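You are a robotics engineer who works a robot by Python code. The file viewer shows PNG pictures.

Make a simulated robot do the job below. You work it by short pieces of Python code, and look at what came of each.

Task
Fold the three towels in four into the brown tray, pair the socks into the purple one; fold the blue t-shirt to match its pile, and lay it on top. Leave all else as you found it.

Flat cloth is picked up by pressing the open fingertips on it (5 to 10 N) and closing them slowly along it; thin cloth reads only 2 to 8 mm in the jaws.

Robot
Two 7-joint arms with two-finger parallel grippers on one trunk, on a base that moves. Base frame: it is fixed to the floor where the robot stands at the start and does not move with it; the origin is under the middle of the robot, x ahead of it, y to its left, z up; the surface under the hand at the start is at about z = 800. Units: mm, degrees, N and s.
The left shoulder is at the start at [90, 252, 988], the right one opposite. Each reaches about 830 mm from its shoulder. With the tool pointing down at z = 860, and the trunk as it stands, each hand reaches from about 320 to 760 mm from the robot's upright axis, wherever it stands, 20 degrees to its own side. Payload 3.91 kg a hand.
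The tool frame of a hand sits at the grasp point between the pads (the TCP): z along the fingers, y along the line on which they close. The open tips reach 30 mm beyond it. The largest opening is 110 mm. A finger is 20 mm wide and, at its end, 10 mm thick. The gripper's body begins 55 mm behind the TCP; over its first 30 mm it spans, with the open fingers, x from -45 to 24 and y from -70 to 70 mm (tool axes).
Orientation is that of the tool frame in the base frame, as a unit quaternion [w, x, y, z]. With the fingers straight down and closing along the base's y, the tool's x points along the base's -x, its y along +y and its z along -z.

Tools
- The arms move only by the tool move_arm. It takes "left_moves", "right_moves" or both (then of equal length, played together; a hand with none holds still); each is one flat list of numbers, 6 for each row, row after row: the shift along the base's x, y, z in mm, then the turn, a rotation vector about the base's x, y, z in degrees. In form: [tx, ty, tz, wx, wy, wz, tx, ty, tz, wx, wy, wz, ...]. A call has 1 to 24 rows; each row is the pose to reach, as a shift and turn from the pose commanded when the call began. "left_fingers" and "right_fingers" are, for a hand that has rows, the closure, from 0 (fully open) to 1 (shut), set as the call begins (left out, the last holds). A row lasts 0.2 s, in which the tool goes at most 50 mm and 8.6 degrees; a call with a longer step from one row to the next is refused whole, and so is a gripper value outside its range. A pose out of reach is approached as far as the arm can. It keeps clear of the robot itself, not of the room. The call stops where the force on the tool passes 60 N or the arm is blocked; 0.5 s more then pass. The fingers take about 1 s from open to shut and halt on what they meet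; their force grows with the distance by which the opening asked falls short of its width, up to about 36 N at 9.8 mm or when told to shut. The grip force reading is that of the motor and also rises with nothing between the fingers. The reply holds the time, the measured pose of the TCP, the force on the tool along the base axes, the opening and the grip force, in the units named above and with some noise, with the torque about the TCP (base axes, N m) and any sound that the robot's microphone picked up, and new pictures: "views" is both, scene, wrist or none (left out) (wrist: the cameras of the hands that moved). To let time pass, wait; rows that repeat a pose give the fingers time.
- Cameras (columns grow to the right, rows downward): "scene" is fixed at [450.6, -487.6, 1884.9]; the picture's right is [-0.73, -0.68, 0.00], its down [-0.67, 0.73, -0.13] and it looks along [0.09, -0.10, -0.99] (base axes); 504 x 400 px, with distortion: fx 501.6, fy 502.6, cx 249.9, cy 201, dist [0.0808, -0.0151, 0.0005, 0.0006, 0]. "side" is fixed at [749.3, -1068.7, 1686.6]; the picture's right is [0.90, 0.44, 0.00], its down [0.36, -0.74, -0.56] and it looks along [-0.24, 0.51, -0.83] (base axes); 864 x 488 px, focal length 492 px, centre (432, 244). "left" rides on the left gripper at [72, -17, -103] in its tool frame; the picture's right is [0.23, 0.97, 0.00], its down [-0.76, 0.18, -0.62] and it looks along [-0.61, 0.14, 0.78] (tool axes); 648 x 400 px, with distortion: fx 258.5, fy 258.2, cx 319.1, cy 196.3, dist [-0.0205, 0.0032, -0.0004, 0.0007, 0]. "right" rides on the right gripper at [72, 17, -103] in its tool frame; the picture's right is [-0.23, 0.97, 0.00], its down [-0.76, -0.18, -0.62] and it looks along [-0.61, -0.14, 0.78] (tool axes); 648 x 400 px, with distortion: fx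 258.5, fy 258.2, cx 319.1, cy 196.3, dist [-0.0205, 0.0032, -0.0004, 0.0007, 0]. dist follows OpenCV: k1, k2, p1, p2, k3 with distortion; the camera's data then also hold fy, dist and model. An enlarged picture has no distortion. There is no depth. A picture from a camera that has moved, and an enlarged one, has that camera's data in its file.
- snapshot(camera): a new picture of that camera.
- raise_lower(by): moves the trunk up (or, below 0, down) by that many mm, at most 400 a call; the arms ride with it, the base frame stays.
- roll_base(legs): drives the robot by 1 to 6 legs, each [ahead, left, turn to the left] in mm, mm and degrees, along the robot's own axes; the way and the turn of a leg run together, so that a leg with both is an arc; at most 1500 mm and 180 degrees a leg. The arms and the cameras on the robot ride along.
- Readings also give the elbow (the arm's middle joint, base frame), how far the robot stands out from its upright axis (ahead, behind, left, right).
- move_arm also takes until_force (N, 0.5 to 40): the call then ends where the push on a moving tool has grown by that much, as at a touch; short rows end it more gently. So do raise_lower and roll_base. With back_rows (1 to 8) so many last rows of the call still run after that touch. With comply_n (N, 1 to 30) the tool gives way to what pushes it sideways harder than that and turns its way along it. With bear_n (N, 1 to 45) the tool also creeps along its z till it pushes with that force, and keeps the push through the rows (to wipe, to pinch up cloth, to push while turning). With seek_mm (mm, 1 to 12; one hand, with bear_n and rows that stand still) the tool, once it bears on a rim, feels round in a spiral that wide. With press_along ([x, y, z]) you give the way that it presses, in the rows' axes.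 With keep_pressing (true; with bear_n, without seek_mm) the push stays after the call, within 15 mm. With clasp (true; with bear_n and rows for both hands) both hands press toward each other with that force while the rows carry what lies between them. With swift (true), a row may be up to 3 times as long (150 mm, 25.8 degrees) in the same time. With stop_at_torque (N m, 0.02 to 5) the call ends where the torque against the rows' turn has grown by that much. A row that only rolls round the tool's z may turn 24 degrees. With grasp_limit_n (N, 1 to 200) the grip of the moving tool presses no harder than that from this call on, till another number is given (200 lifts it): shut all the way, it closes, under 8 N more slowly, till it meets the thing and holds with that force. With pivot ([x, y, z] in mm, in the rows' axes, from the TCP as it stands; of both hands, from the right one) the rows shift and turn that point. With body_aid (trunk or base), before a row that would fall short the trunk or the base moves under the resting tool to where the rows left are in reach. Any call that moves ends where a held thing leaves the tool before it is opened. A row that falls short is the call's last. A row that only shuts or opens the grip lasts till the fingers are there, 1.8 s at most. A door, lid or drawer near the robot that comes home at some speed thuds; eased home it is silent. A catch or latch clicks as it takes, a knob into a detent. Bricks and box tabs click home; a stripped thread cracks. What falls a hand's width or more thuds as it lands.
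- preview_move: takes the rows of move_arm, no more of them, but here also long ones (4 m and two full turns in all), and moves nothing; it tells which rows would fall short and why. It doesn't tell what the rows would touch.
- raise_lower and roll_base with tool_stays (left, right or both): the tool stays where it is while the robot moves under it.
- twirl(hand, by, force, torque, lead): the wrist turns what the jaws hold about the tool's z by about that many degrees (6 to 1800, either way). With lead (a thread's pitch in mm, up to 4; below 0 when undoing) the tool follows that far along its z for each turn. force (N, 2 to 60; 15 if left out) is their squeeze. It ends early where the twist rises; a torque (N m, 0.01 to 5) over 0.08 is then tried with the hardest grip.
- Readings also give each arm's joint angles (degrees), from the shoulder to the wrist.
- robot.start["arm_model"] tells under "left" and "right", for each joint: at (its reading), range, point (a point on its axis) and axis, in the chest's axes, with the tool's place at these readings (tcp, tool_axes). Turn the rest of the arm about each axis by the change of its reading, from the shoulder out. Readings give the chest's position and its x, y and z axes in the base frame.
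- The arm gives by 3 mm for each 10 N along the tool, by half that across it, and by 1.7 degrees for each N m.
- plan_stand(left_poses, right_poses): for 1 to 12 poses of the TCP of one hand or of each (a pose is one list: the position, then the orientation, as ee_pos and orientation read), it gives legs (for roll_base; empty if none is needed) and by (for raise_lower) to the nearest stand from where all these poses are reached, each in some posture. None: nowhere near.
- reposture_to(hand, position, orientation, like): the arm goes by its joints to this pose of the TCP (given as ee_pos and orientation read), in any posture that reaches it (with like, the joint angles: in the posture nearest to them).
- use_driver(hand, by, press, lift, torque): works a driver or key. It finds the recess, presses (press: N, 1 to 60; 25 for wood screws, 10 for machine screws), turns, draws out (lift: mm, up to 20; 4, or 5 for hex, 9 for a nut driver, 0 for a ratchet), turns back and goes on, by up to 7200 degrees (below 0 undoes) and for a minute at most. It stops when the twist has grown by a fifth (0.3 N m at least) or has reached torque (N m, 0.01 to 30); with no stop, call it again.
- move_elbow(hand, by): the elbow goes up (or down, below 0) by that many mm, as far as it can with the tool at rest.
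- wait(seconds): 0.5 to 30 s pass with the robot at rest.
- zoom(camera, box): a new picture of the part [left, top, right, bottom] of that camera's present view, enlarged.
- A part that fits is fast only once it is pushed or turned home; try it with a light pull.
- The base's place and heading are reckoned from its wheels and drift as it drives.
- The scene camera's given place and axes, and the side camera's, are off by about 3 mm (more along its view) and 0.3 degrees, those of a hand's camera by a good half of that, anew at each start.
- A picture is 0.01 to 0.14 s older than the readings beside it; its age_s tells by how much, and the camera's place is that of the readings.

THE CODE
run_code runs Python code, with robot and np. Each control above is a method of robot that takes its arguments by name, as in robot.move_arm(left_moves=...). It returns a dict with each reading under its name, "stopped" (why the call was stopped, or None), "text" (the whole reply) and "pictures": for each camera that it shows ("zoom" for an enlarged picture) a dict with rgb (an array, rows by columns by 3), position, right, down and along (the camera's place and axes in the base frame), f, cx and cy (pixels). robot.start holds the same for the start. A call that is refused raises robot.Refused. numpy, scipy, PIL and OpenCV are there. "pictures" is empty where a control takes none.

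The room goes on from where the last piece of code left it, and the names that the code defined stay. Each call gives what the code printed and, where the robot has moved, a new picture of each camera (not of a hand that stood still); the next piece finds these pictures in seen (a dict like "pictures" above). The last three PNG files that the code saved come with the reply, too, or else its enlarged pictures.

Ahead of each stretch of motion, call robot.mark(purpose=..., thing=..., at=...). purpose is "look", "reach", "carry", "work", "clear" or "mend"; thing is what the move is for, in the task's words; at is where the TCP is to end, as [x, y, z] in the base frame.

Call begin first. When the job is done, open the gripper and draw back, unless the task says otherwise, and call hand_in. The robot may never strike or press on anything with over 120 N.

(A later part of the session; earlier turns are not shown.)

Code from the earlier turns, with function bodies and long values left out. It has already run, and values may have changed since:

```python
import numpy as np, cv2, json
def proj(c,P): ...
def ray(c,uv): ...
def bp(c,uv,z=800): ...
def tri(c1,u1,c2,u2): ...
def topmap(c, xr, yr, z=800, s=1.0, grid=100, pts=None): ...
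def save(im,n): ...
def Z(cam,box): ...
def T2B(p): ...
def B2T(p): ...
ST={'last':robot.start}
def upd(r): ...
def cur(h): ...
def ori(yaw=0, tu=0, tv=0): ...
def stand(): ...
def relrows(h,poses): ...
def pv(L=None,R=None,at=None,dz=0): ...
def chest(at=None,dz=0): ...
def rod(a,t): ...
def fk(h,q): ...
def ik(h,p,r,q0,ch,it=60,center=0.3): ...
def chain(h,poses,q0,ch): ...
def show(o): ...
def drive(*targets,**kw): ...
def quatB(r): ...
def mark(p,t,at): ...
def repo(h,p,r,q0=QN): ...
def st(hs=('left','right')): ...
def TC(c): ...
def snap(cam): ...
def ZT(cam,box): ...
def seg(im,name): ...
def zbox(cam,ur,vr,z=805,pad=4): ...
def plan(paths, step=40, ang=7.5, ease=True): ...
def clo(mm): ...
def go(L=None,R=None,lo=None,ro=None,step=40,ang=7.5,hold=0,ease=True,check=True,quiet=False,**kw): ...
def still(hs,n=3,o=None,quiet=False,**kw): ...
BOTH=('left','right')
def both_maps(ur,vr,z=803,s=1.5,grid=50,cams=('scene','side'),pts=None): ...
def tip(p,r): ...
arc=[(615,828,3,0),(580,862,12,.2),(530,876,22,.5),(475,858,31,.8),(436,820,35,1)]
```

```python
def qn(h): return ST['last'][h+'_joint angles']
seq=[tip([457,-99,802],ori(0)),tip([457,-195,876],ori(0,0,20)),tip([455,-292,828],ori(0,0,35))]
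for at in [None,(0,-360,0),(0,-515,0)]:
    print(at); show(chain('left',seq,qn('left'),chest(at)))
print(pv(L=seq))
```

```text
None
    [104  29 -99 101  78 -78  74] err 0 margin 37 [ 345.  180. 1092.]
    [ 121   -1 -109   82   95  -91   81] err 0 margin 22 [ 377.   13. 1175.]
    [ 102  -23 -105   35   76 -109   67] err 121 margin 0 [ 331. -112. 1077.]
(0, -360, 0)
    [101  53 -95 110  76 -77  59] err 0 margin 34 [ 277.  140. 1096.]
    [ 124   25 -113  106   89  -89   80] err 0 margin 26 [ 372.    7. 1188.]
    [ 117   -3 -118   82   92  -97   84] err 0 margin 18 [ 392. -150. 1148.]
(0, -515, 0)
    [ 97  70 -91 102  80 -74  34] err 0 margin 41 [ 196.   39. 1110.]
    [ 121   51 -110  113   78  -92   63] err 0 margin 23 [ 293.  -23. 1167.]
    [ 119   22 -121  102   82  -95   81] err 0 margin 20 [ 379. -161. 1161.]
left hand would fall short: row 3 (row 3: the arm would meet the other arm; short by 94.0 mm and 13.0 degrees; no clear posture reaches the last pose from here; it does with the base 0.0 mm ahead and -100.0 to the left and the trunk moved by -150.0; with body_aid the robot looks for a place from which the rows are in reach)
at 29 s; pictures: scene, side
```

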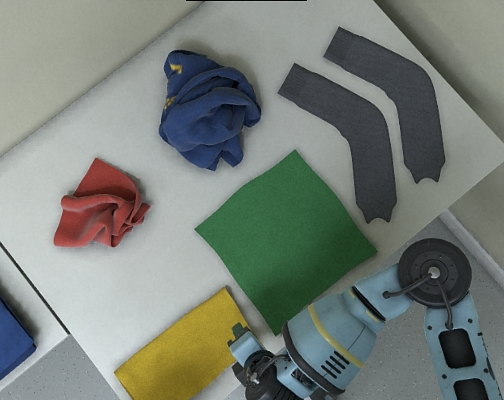

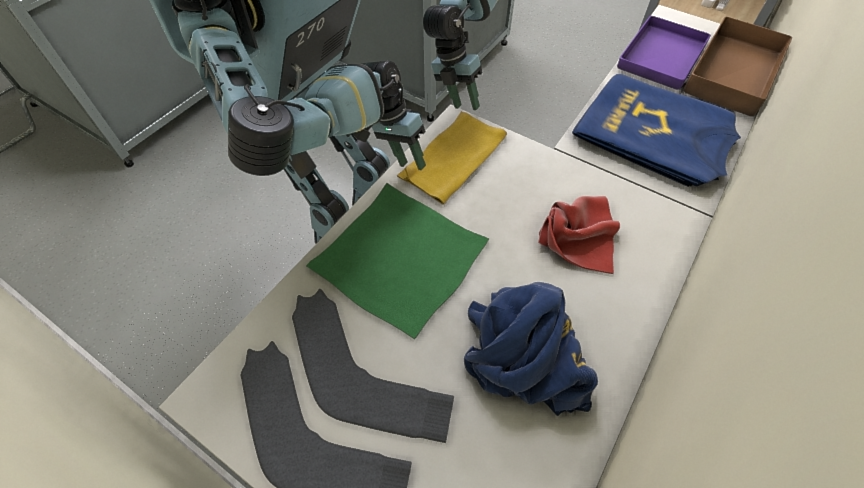

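```python
mark('reach','yellow towel',[455,-99,870])
drive((8,-480,0),tool_stays='left')
st()
save(both_maps((330,700),(-400,-20),z=807),'m1.png')
save(both_maps((330,700),(-700,-320),z=807,cams=('scene','right')),'m2.png')
```

```text
drive [[  21. -272.   -0.]] None -> stand [   7.3 -477.5   -0.2]
left p [406.2 -79.4 873.5] z-axis [ 34.   0. -94.] F [0.1 0.2 0.3] open 45.2 grip 0.0 q [ 118   88 -113  130   60  -61  -39]
right p [ 427.2 -597.   873.3] z-axis [ 35.  -0. -94.] F [ 0.5 -0.2  0.3] open 44.5 grip 0.0 q [ 114   34 -108  128   56  -78   10]
at 35 s; pictures: scene, right, side, m1.png, m2.png
```

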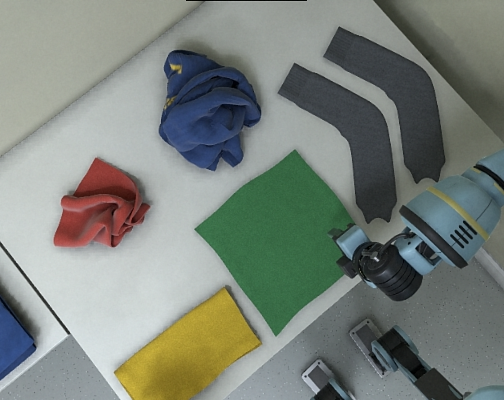

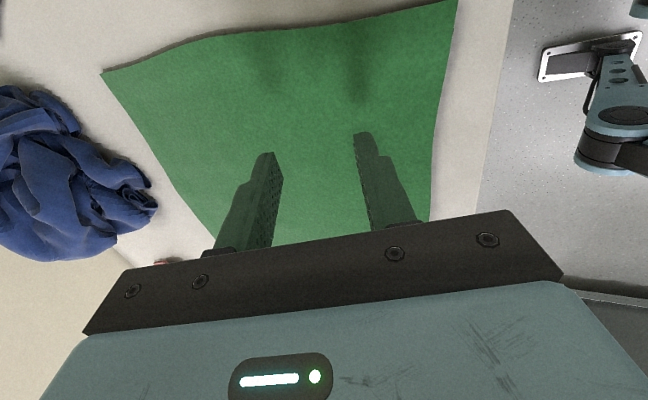

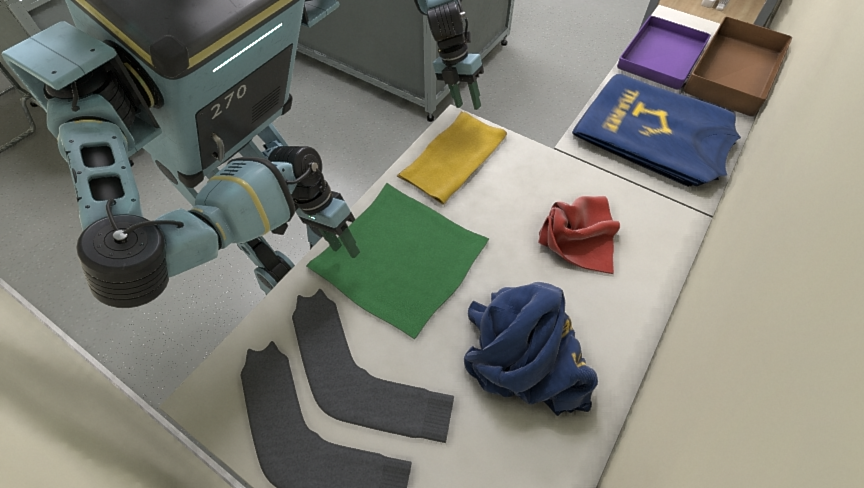

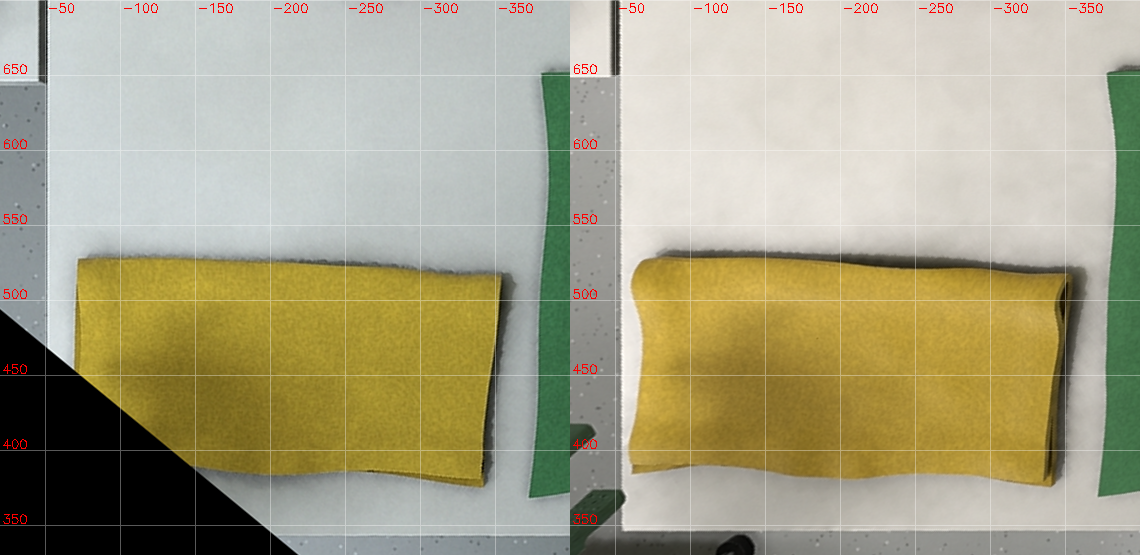

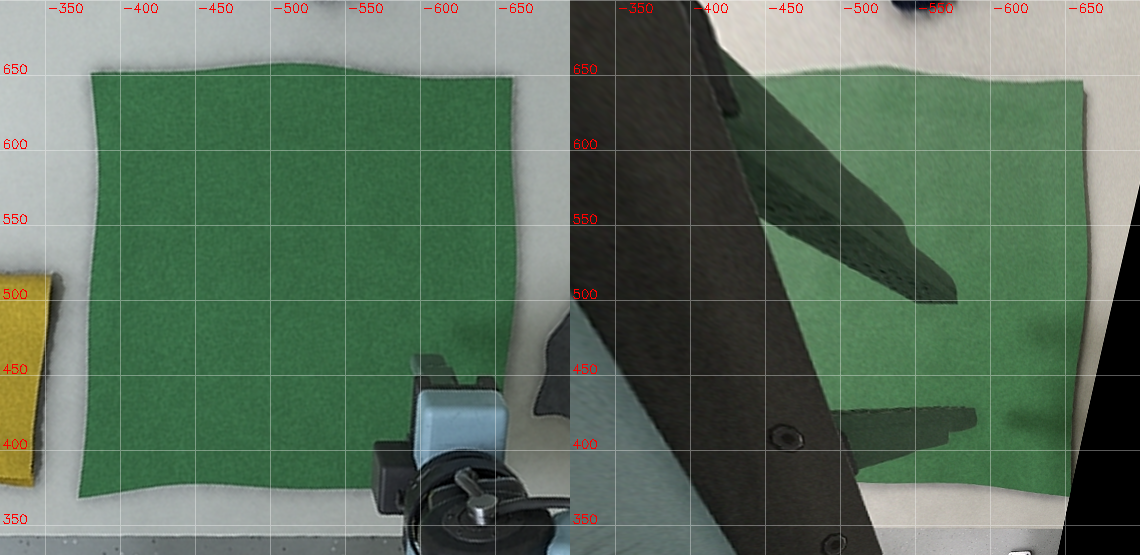

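```python
def pinch(hs,n1=6,F=7,lim=30):
    r=still(hs,n=n1,bear_n=F,quiet=True)
    for i in range(4):
        f=[-(B2T(r[h+'_ft_force'])@cur(h)[1].as_matrix()[:,2]) for h in hs]
        if min(f)>0.65*F: break
        r=still(hs,n=5,bear_n=F,quiet=True)
    st(hs)
    return still(hs,n=4,o=0,bear_n=F,grasp_limit_n=lim)
mark('reach','yellow towel',[457,-98,834])
go(L=[([457,-98,862],ori(-8)),([457,-98,839],ori(-1))],lo=46,step=25)
save(topmap(snap('left'),(330,600),(-250,0),z=806,s=2,grid=50),'m1.png')
pinch(('left',))
save(Z('side',[420,90,520,170])['rgb'],'z2.png')
save(Z('left',[200,40,460,240])['rgb'],'z1.png')
```

```text
left p [456.8 -98.6 839.1] z-axis [  -0.   -0. -100.] F [0.3 0.2 0.1] open 45.2 grip 0.0 q [ 111   68 -107  108   82  -71   41]
left p [457.2 -98.7 834.6] z-axis [   0.    0. -100.] F [-0.4  1.   7. ] open 45.2 grip 0.1 q [ 111   68 -107  107   82  -70   41]
dt 2.2
left p [457.2 -98.8 835.4] z-axis [   0.    0. -100.] F [-0.3  0.8  6.8] open 8.0 grip 28.5 q [ 111   68 -107  108   82  -70   41]
at 42 s; pictures: scene, left, side, m1.png, z2.png, z1.png
```

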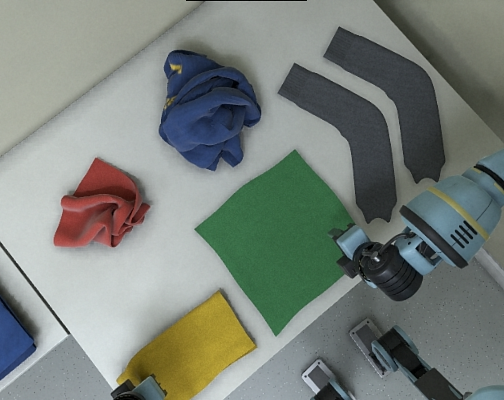

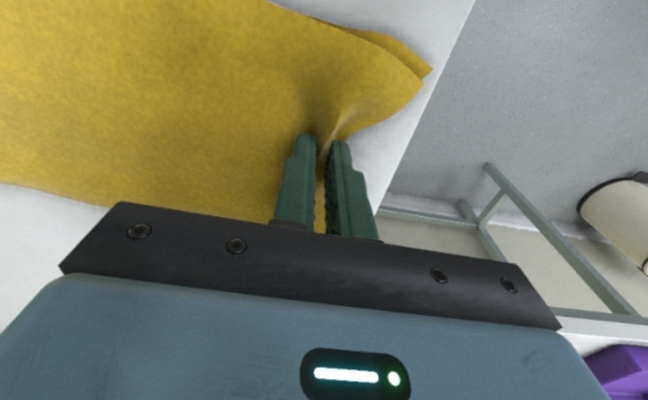

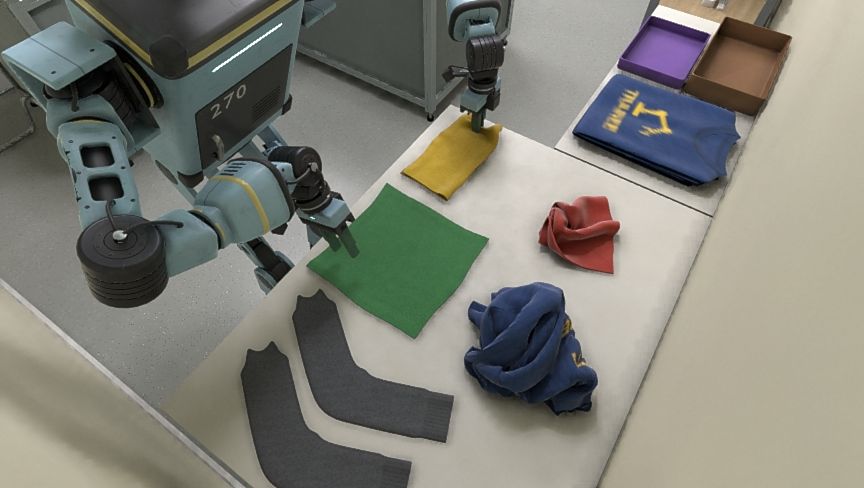

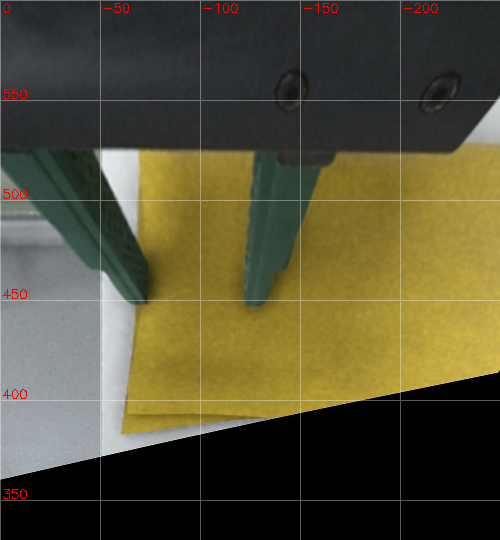

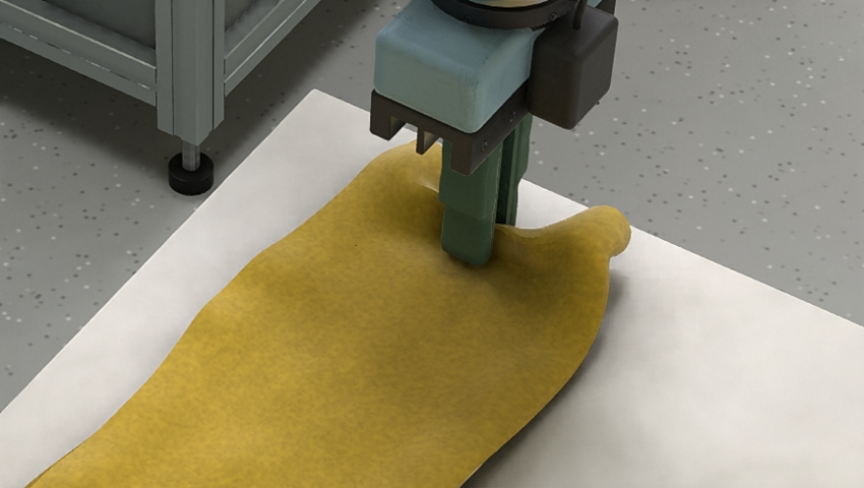

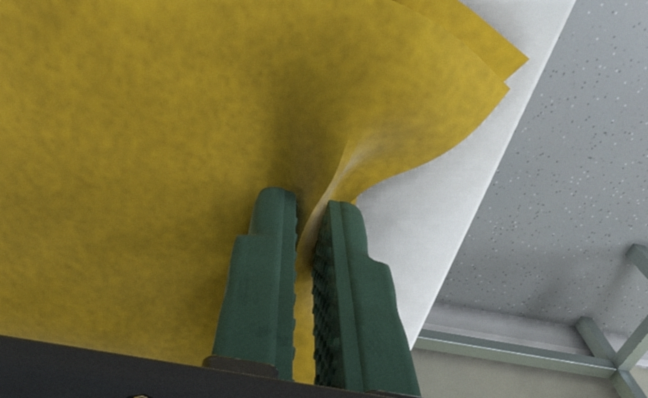

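```python
save(both_maps((330,600),(-400,-20),z=810),'m1.png')
```

```text
at 42 s; pictures: m1.png
```

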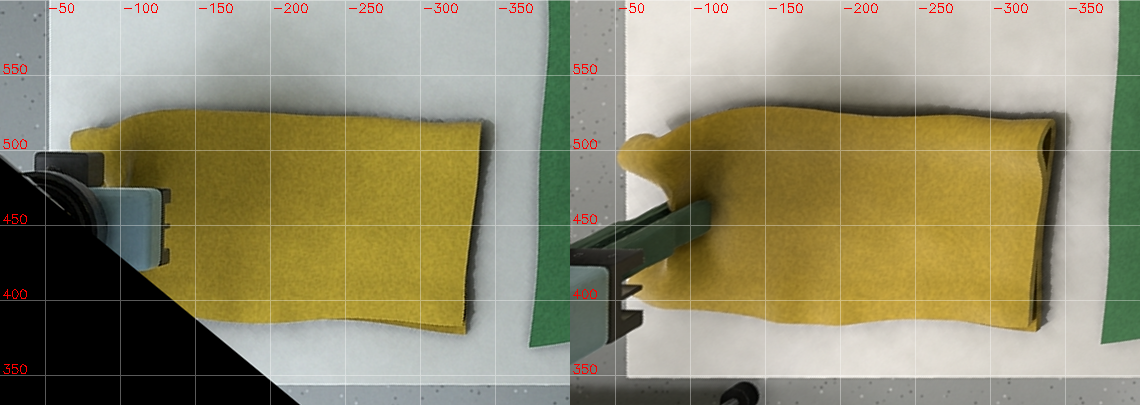

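```python
arc=[(-106,832,3,0),(-140,866,12,.2),(-190,880,22,.5),(-245,864,32,.8),(-286,829,38,1)]
mark('work','yellow towel',[449,-303,852])
go(L=[tip([457-8*f,v,z],ori(-1-3*f,0,t)) for v,z,t,f in arc],step=22)
save(Z('side',[385,100,520,215])['rgb'],'z2.png')
save(both_maps((330,600),(-400,-20),z=810),'m1.png')
```

```text
left p [ 449.1 -304.1  849.9] z-axis [ -0.  61. -79.] F [0.6 0.1 0.8] open 4.9 grip 31.1 q [ 114   18 -115  101   80 -103   81]
at 45 s; pictures: scene, left, side, z2.png, m1.png
```

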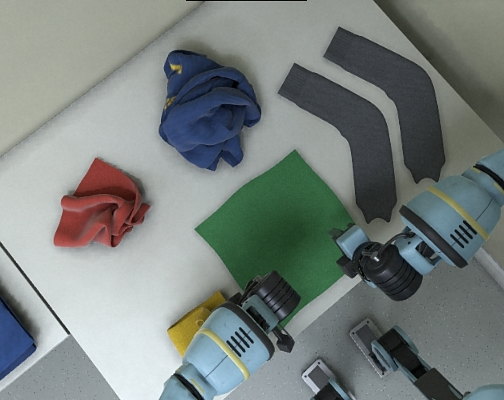

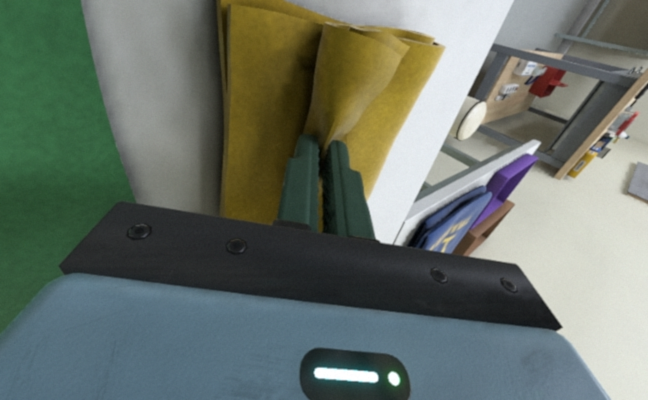

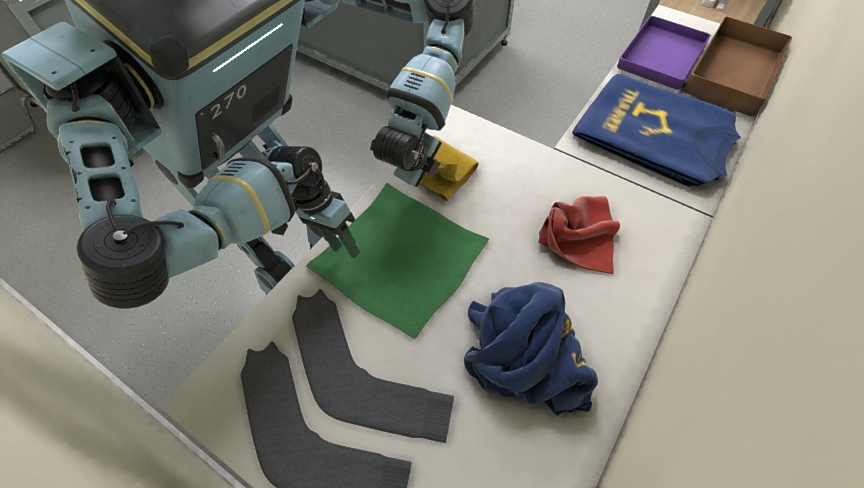

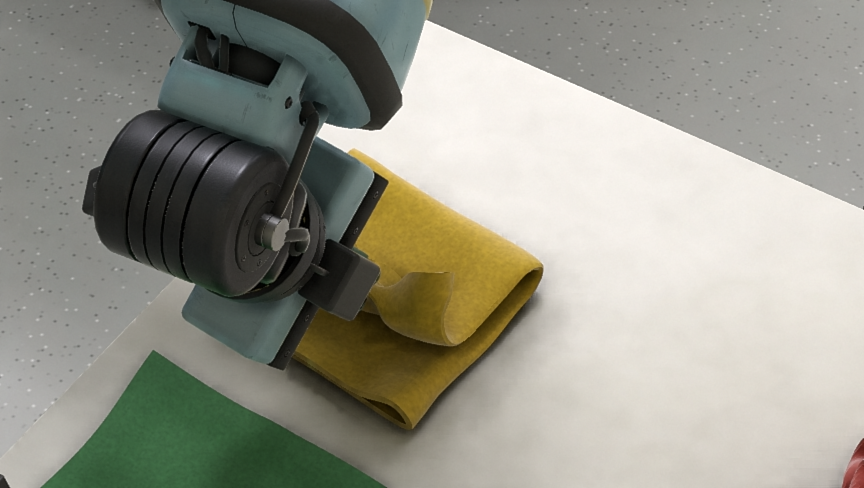

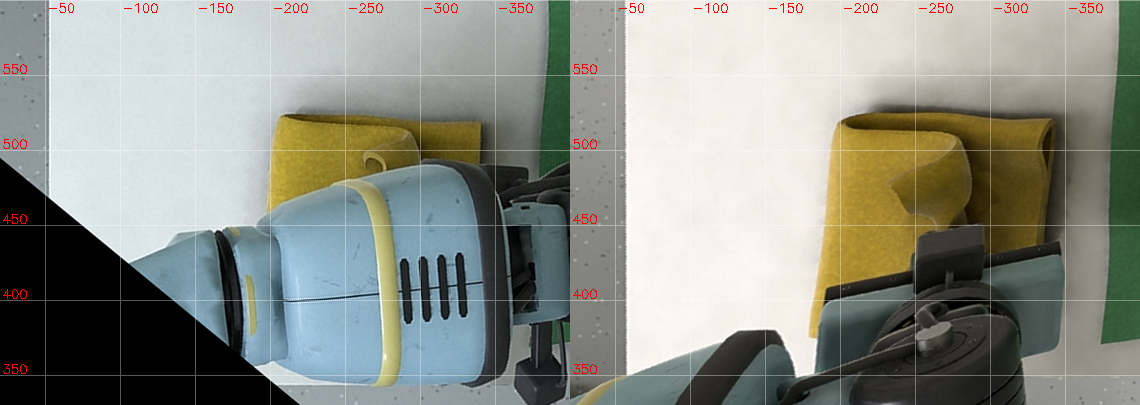

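```python
mark('clear','yellow towel',[449,-350,875])
go(L=[tip([449,-290,834],ori(-4,0,32)),tip([448,-315,836],ori(-4,0,20)),tip([447,-345,850],ori(-4,0,10))],lo=50,step=10,ang=4,hold=2)
save(Z('side',[385,100,520,215])['rgb'],'z2.png')
save(both_maps((330,600),(-400,-20),z=812),'m1.png')
```

```text
left p [ 446.1 -350.8  879.3] z-axis [  0.  17. -98.] F [0.6 0.4 0.3] open 49.8 grip 0.1 q [ 114   29 -103  110   82  -87   78]
at 48 s; pictures: scene, left, side, z2.png, m1.png
```

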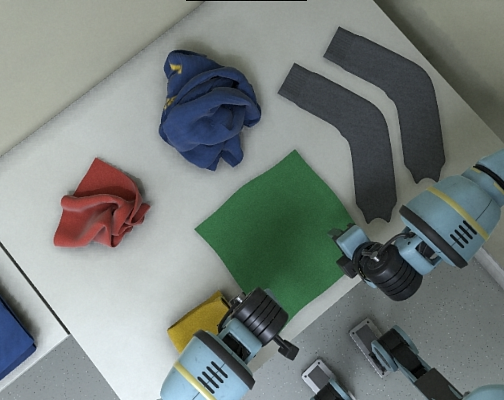

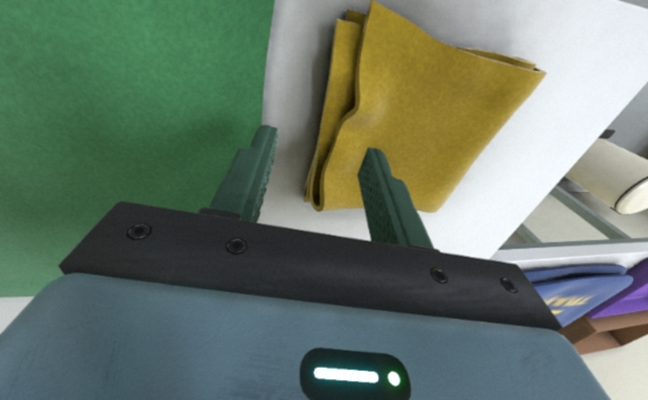

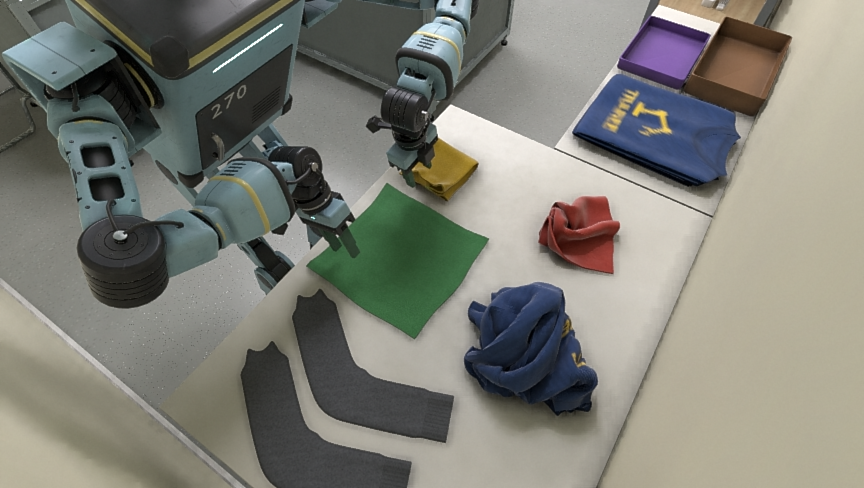

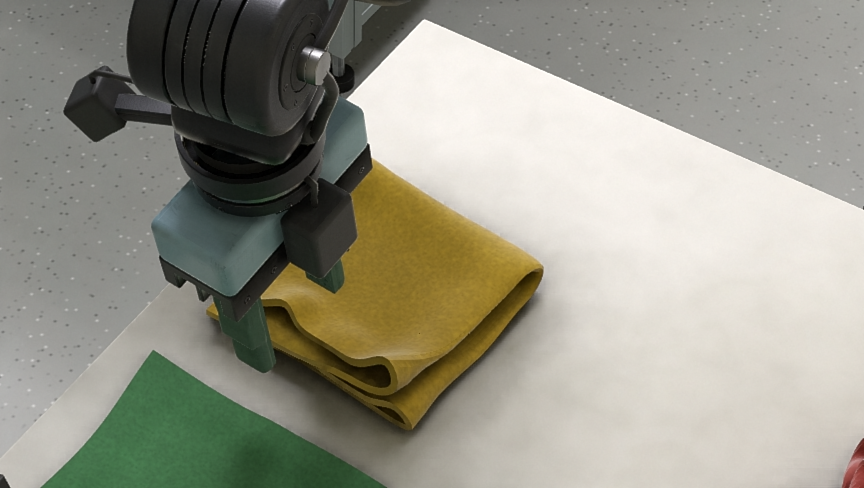

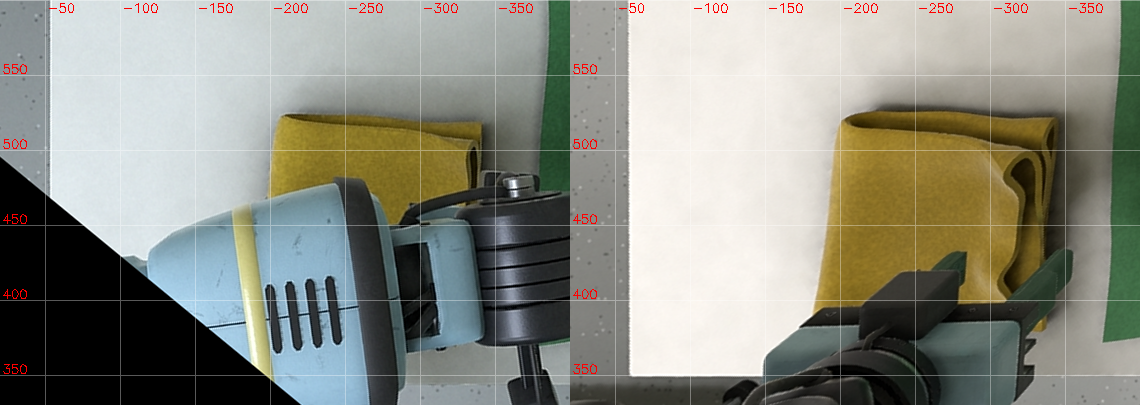

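```python
mark('reach','green towel',[624,-397,832])
go(L=[([560,-385,885],ori(-60)),([624,-397,865],ori(-90)),([624,-397,837],ori(-90))],R=[([570,-635,885],ori(90,8)),([622,-642,865],ori(90)),([622,-642,837],ori(90))],lo=40,ro=40,step=32)
save(both_maps((550,700),(-700,-340),z=803,cams=('left','right')),'m2.png')
pinch(BOTH)
save(np.hstack([Z('left',[220,80,420,240])['rgb'],Z('right',[220,80,420,240])['rgb']]),'z1.png')
save(both_maps((330,700),(-700,-170),z=807,s=1.3),'m1.png')
```

```text
left p [ 624.4 -396.9  837.3] z-axis [  -0.    0. -100.] F [0.4 0.3 0. ] open 40.3 grip 0.0 q [106  10 -99  55  89 -77 -43]
right p [ 622.  -641.9  836.5] z-axis [   0.   -0. -100.] F [0.2 0.5 0. ] open 39.5 grip 0.0 q [ 109   21 -102   64   91  -74  -47]
left p [ 624.2 -396.9  831.2] z-axis [   0.    0. -100.] F [0.4 0.9 7.2] open 39.9 grip 0.1 q [106   9 -99  55  88 -76 -44]
right p [ 621.7 -641.8  831.4] z-axis [   0.   -0. -100.] F [ 0.3 -0.9  6.4] open 39.5 grip 0.1 q [ 108   21 -102   63   90  -74  -47]
dt 2.2
left p [ 623.8 -397.4  831.3] z-axis [   0.   -0. -100.] F [-0.4 -0.4  7.3] open 4.2 grip 31.0 q [106  10 -99  55  88 -76 -43]
right p [ 621.6 -641.7  831.3] z-axis [   0.    1. -100.] F [0.5 0.5 7.1] open 4.2 grip 29.1 q [ 108   21 -102   63   90  -74  -47]
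at 55 s; pictures: scene, right, left, side, m2.png, z1.png, m1.png
```

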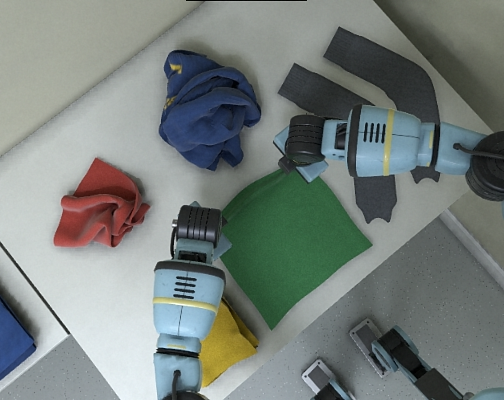

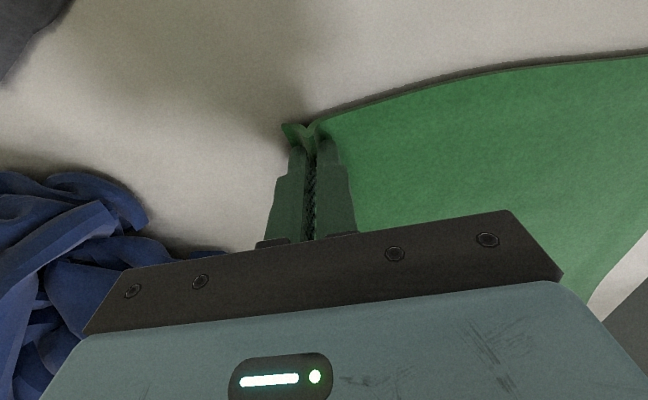

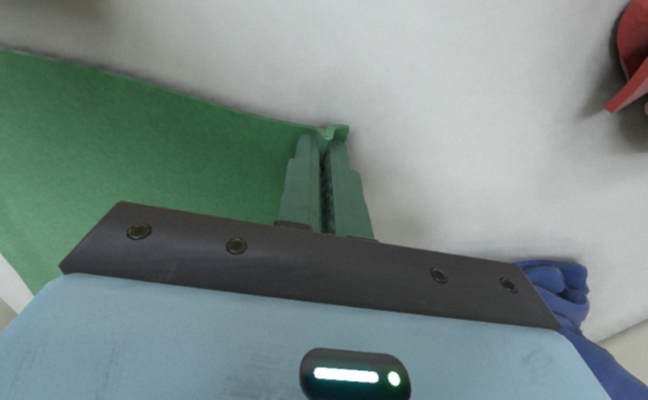

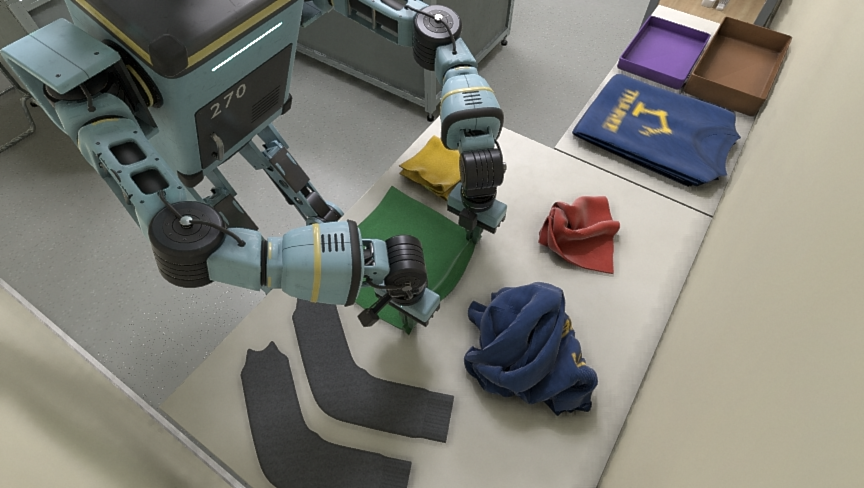

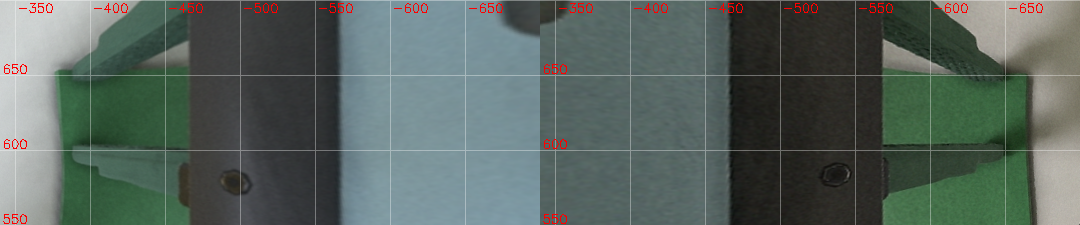

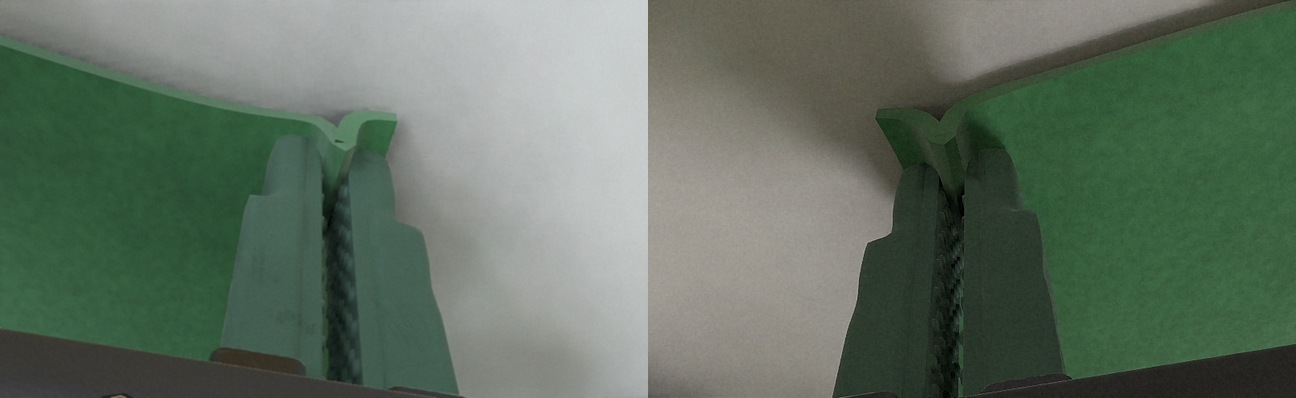

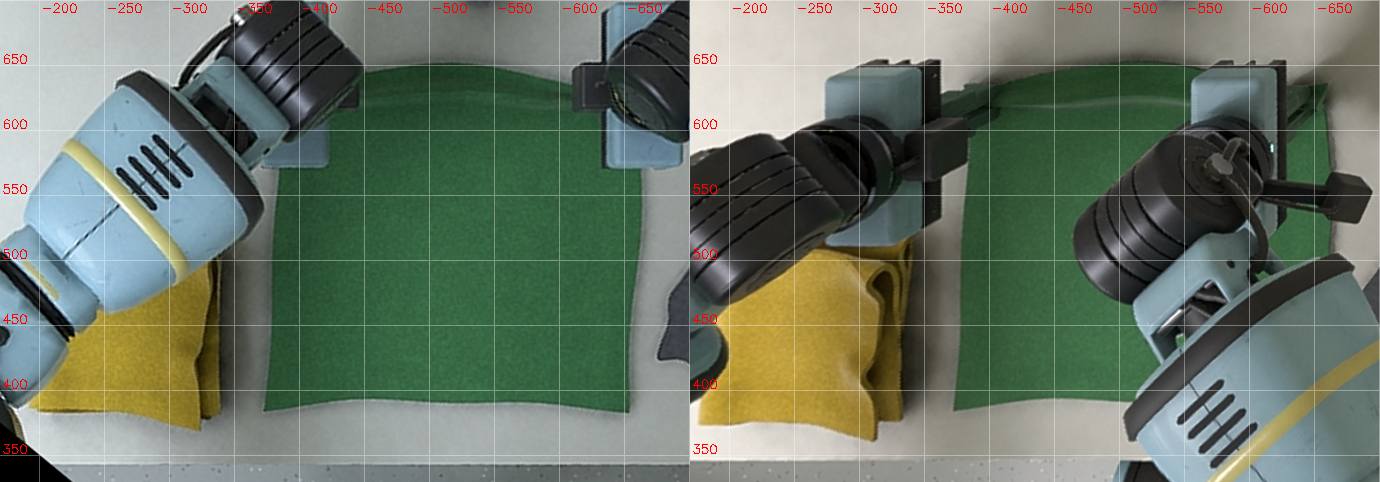

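```python
arc=[(615,828,3,0),(578,862,11,.2),(527,876,19,.5),(470,858,26,.8),(430,820,30,1)]
mark('work','green towel',[415,-512,845])
go(L=[tip([u,-397+8*f,z],ori(-90,t)) for u,z,t,f in arc],R=[tip([u-1,-642+8*f,z],ori(90,t)) for u,z,t,f in arc],step=22)
mark('clear','green towel',[380,-512,880])
rel=[(427,827,26),(405,830,16),(380,850,5)]
go(L=[tip([u,-389,z],ori(-90,t)) for u,z,t in rel],R=[tip([u,-634,z],ori(90,t)) for u,z,t in rel],lo=46,ro=46,step=9,ang=4,hold=2)
save(np.hstack([Z('left',[200,40,460,240])['rgb'],Z('right',[200,40,460,240])['rgb']]),'z1.png')
save(both_maps((330,600),(-700,-170),z=807,s=1.3),'m1.png')
```

```text
left p [ 414.5 -389.   843.8] z-axis [ 50.   0. -87.] F [ 0.6 -2.7  0.4] open 4.2 grip 30.4 q [ 108   27 -113  129   40  -84   22]
right p [ 414.  -633.9  843.4] z-axis [ 50.   0. -87.] F [0.6 2.8 0.6] open 4.2 grip 28.5 q [ 108   41 -114  134   35  -80   15]
left p [ 378.1 -388.3  878.8] z-axis [   9.    0. -100.] F [ 0.8  0.2 -0.2] open 45.6 grip 0.0 q [ 113   30 -104  126   74  -80    9]
right p [ 377.5 -634.8  879. ] z-axis [   9.   -1. -100.] F [0.1 0.2 0.1] open 46.0 grip 0.1 q [ 115   42 -107  131   73  -78    2]
at 60 s; pictures: scene, right, left, side, z1.png, m1.png
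```

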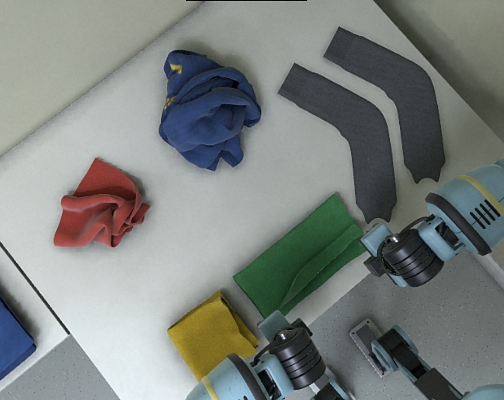

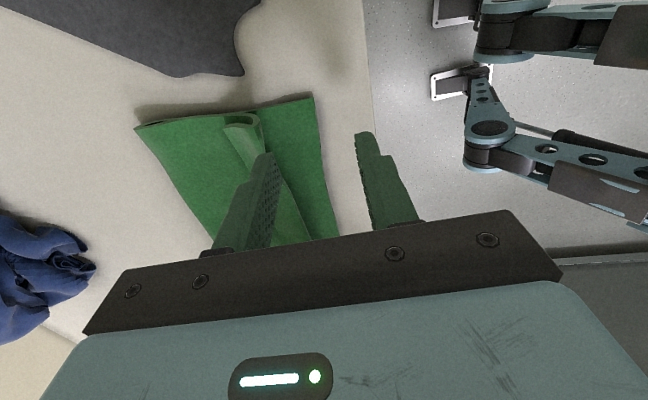

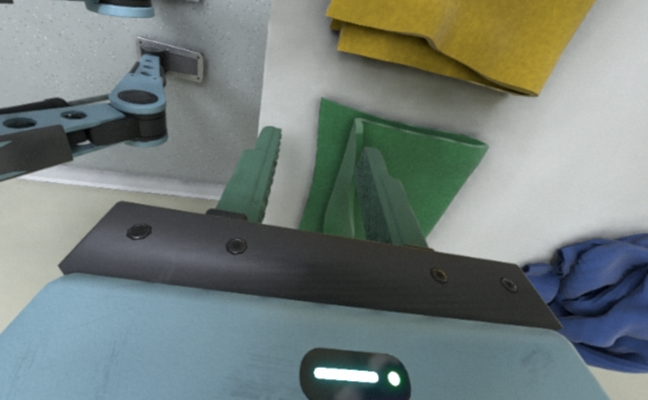

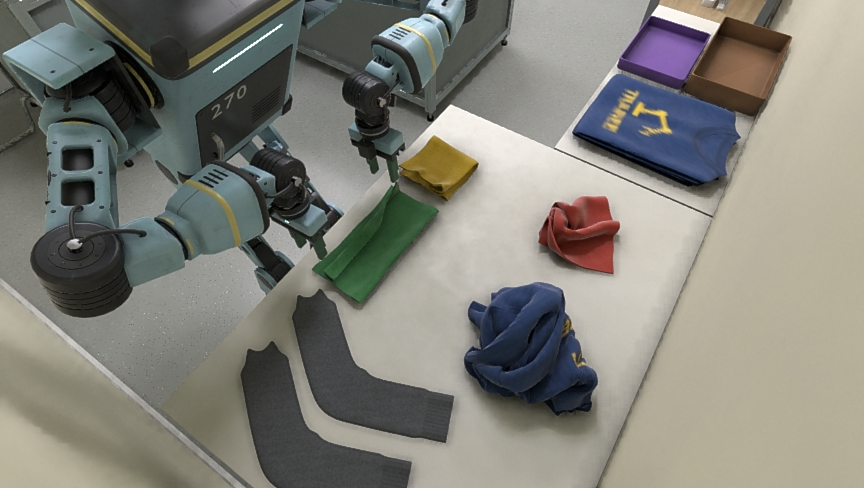

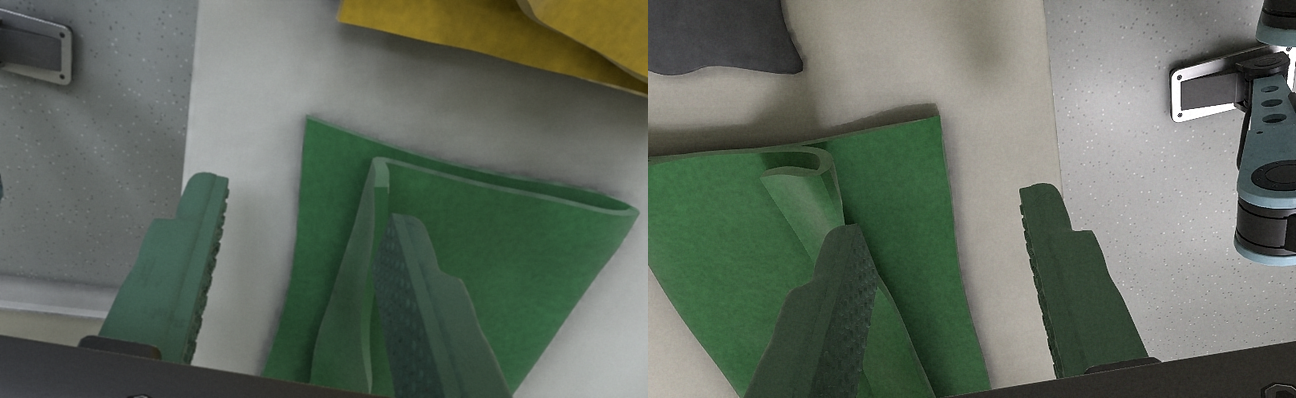

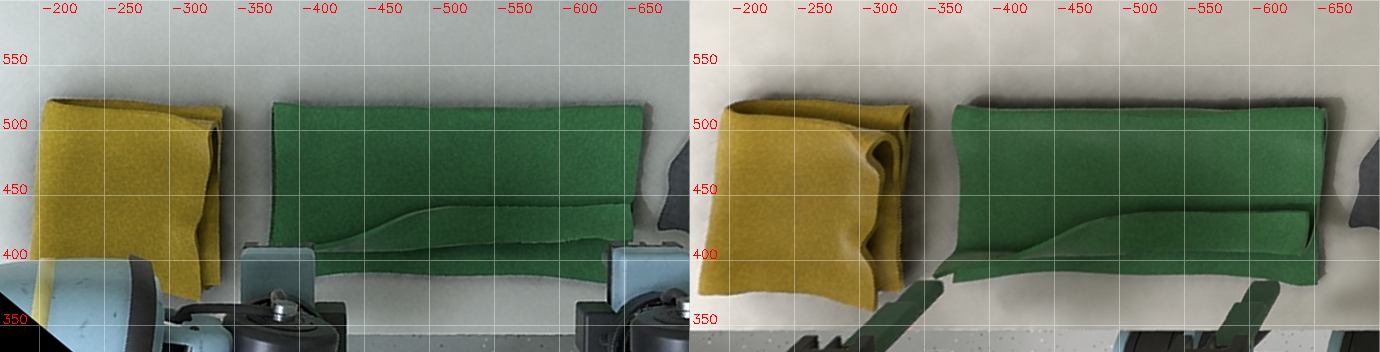

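```python
save(np.hstack([Z('left',[200,40,460,240])['rgb'],Z('right',[180,60,380,220])['rgb']]),'z1.png')
save(Z('side',[300,175,450,310])['rgb'],'z2.png')
```

```text
at 60 s; pictures: z1.png, z2.png
```

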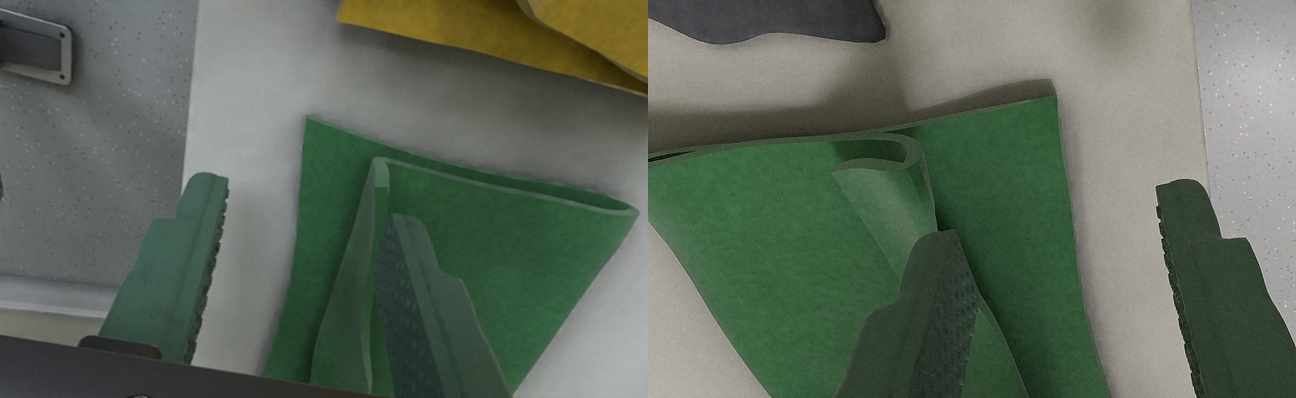

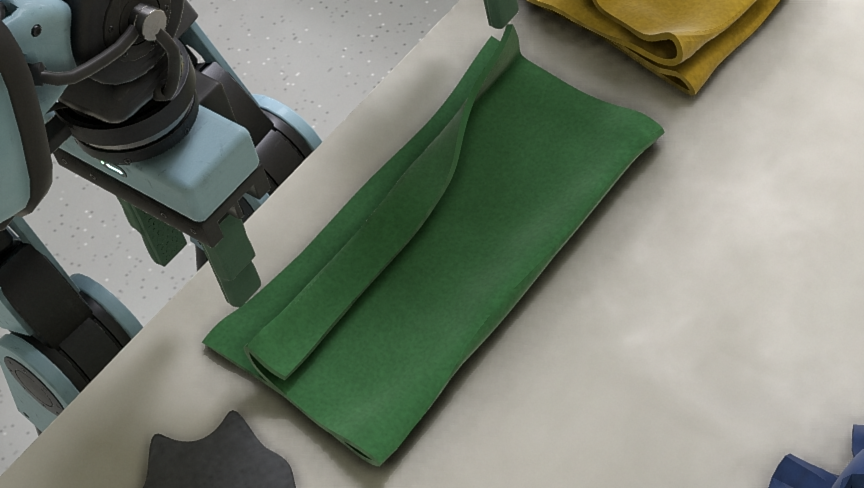

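```python
upd(robot.wait(seconds=2))
save(Z('side',[300,175,450,310])['rgb'],'z2.png')
```

```text
at 62 s; pictures: scene, side, z2.png
```

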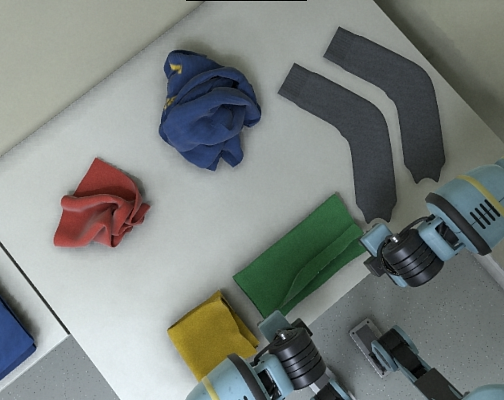

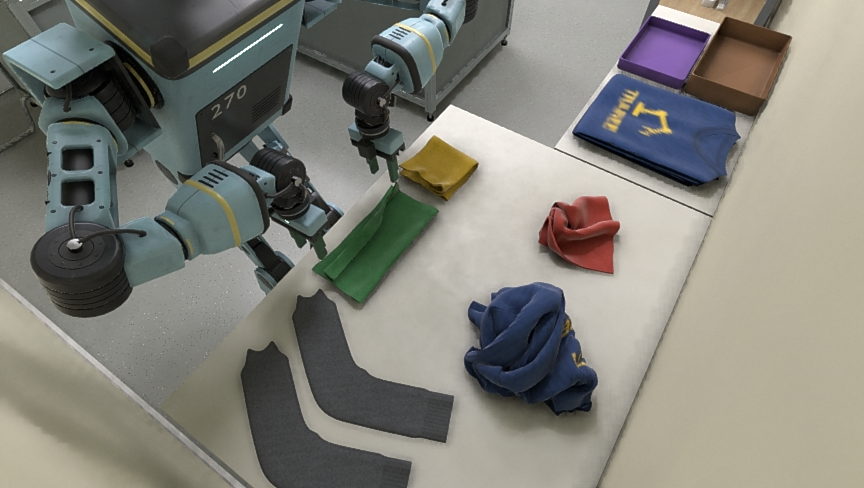

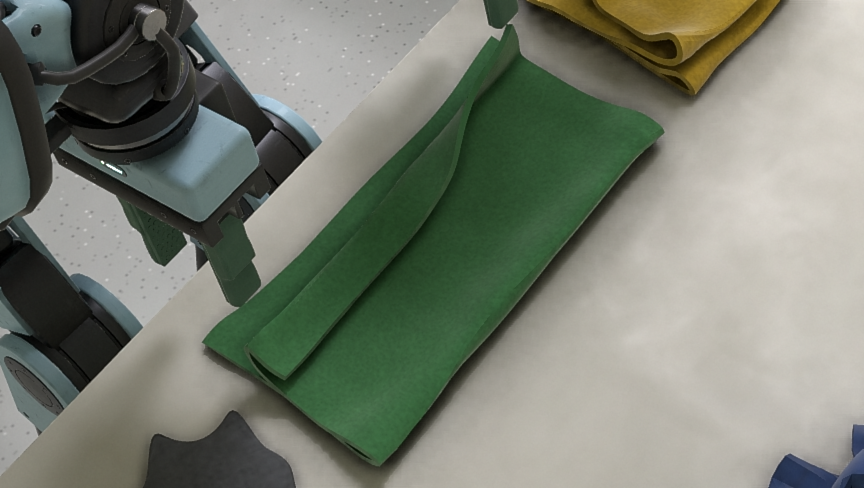

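```python
mark('mend','green towel',[385,-575,865])
go(R=[tip([440,-590,845],ori(90,-3)),tip([463,-575,826],ori(90,-8)),tip([458,-575,810],ori(90,-8)),tip([405,-575,811],ori(90,-8)),tip([380,-578,822],ori(90,-5)),tip([372,-585,850],ori(90,0))],ro=4,step=14,hold=2)
save(Z('side',[300,175,450,310])['rgb'],'z2.png')
save(both_maps((330,600),(-700,-170),z=807,s=1.3),'m1.png')
```

```text
right p [ 372.8 -584.8  880.1] z-axis [  -0.   -0. -100.] F [0.1 0.  0.2] open 3.0 grip 0.2 q [ 114   33 -105  125   80  -78    4]
at 66 s; pictures: scene, right, side, z2.png, m1.png
```

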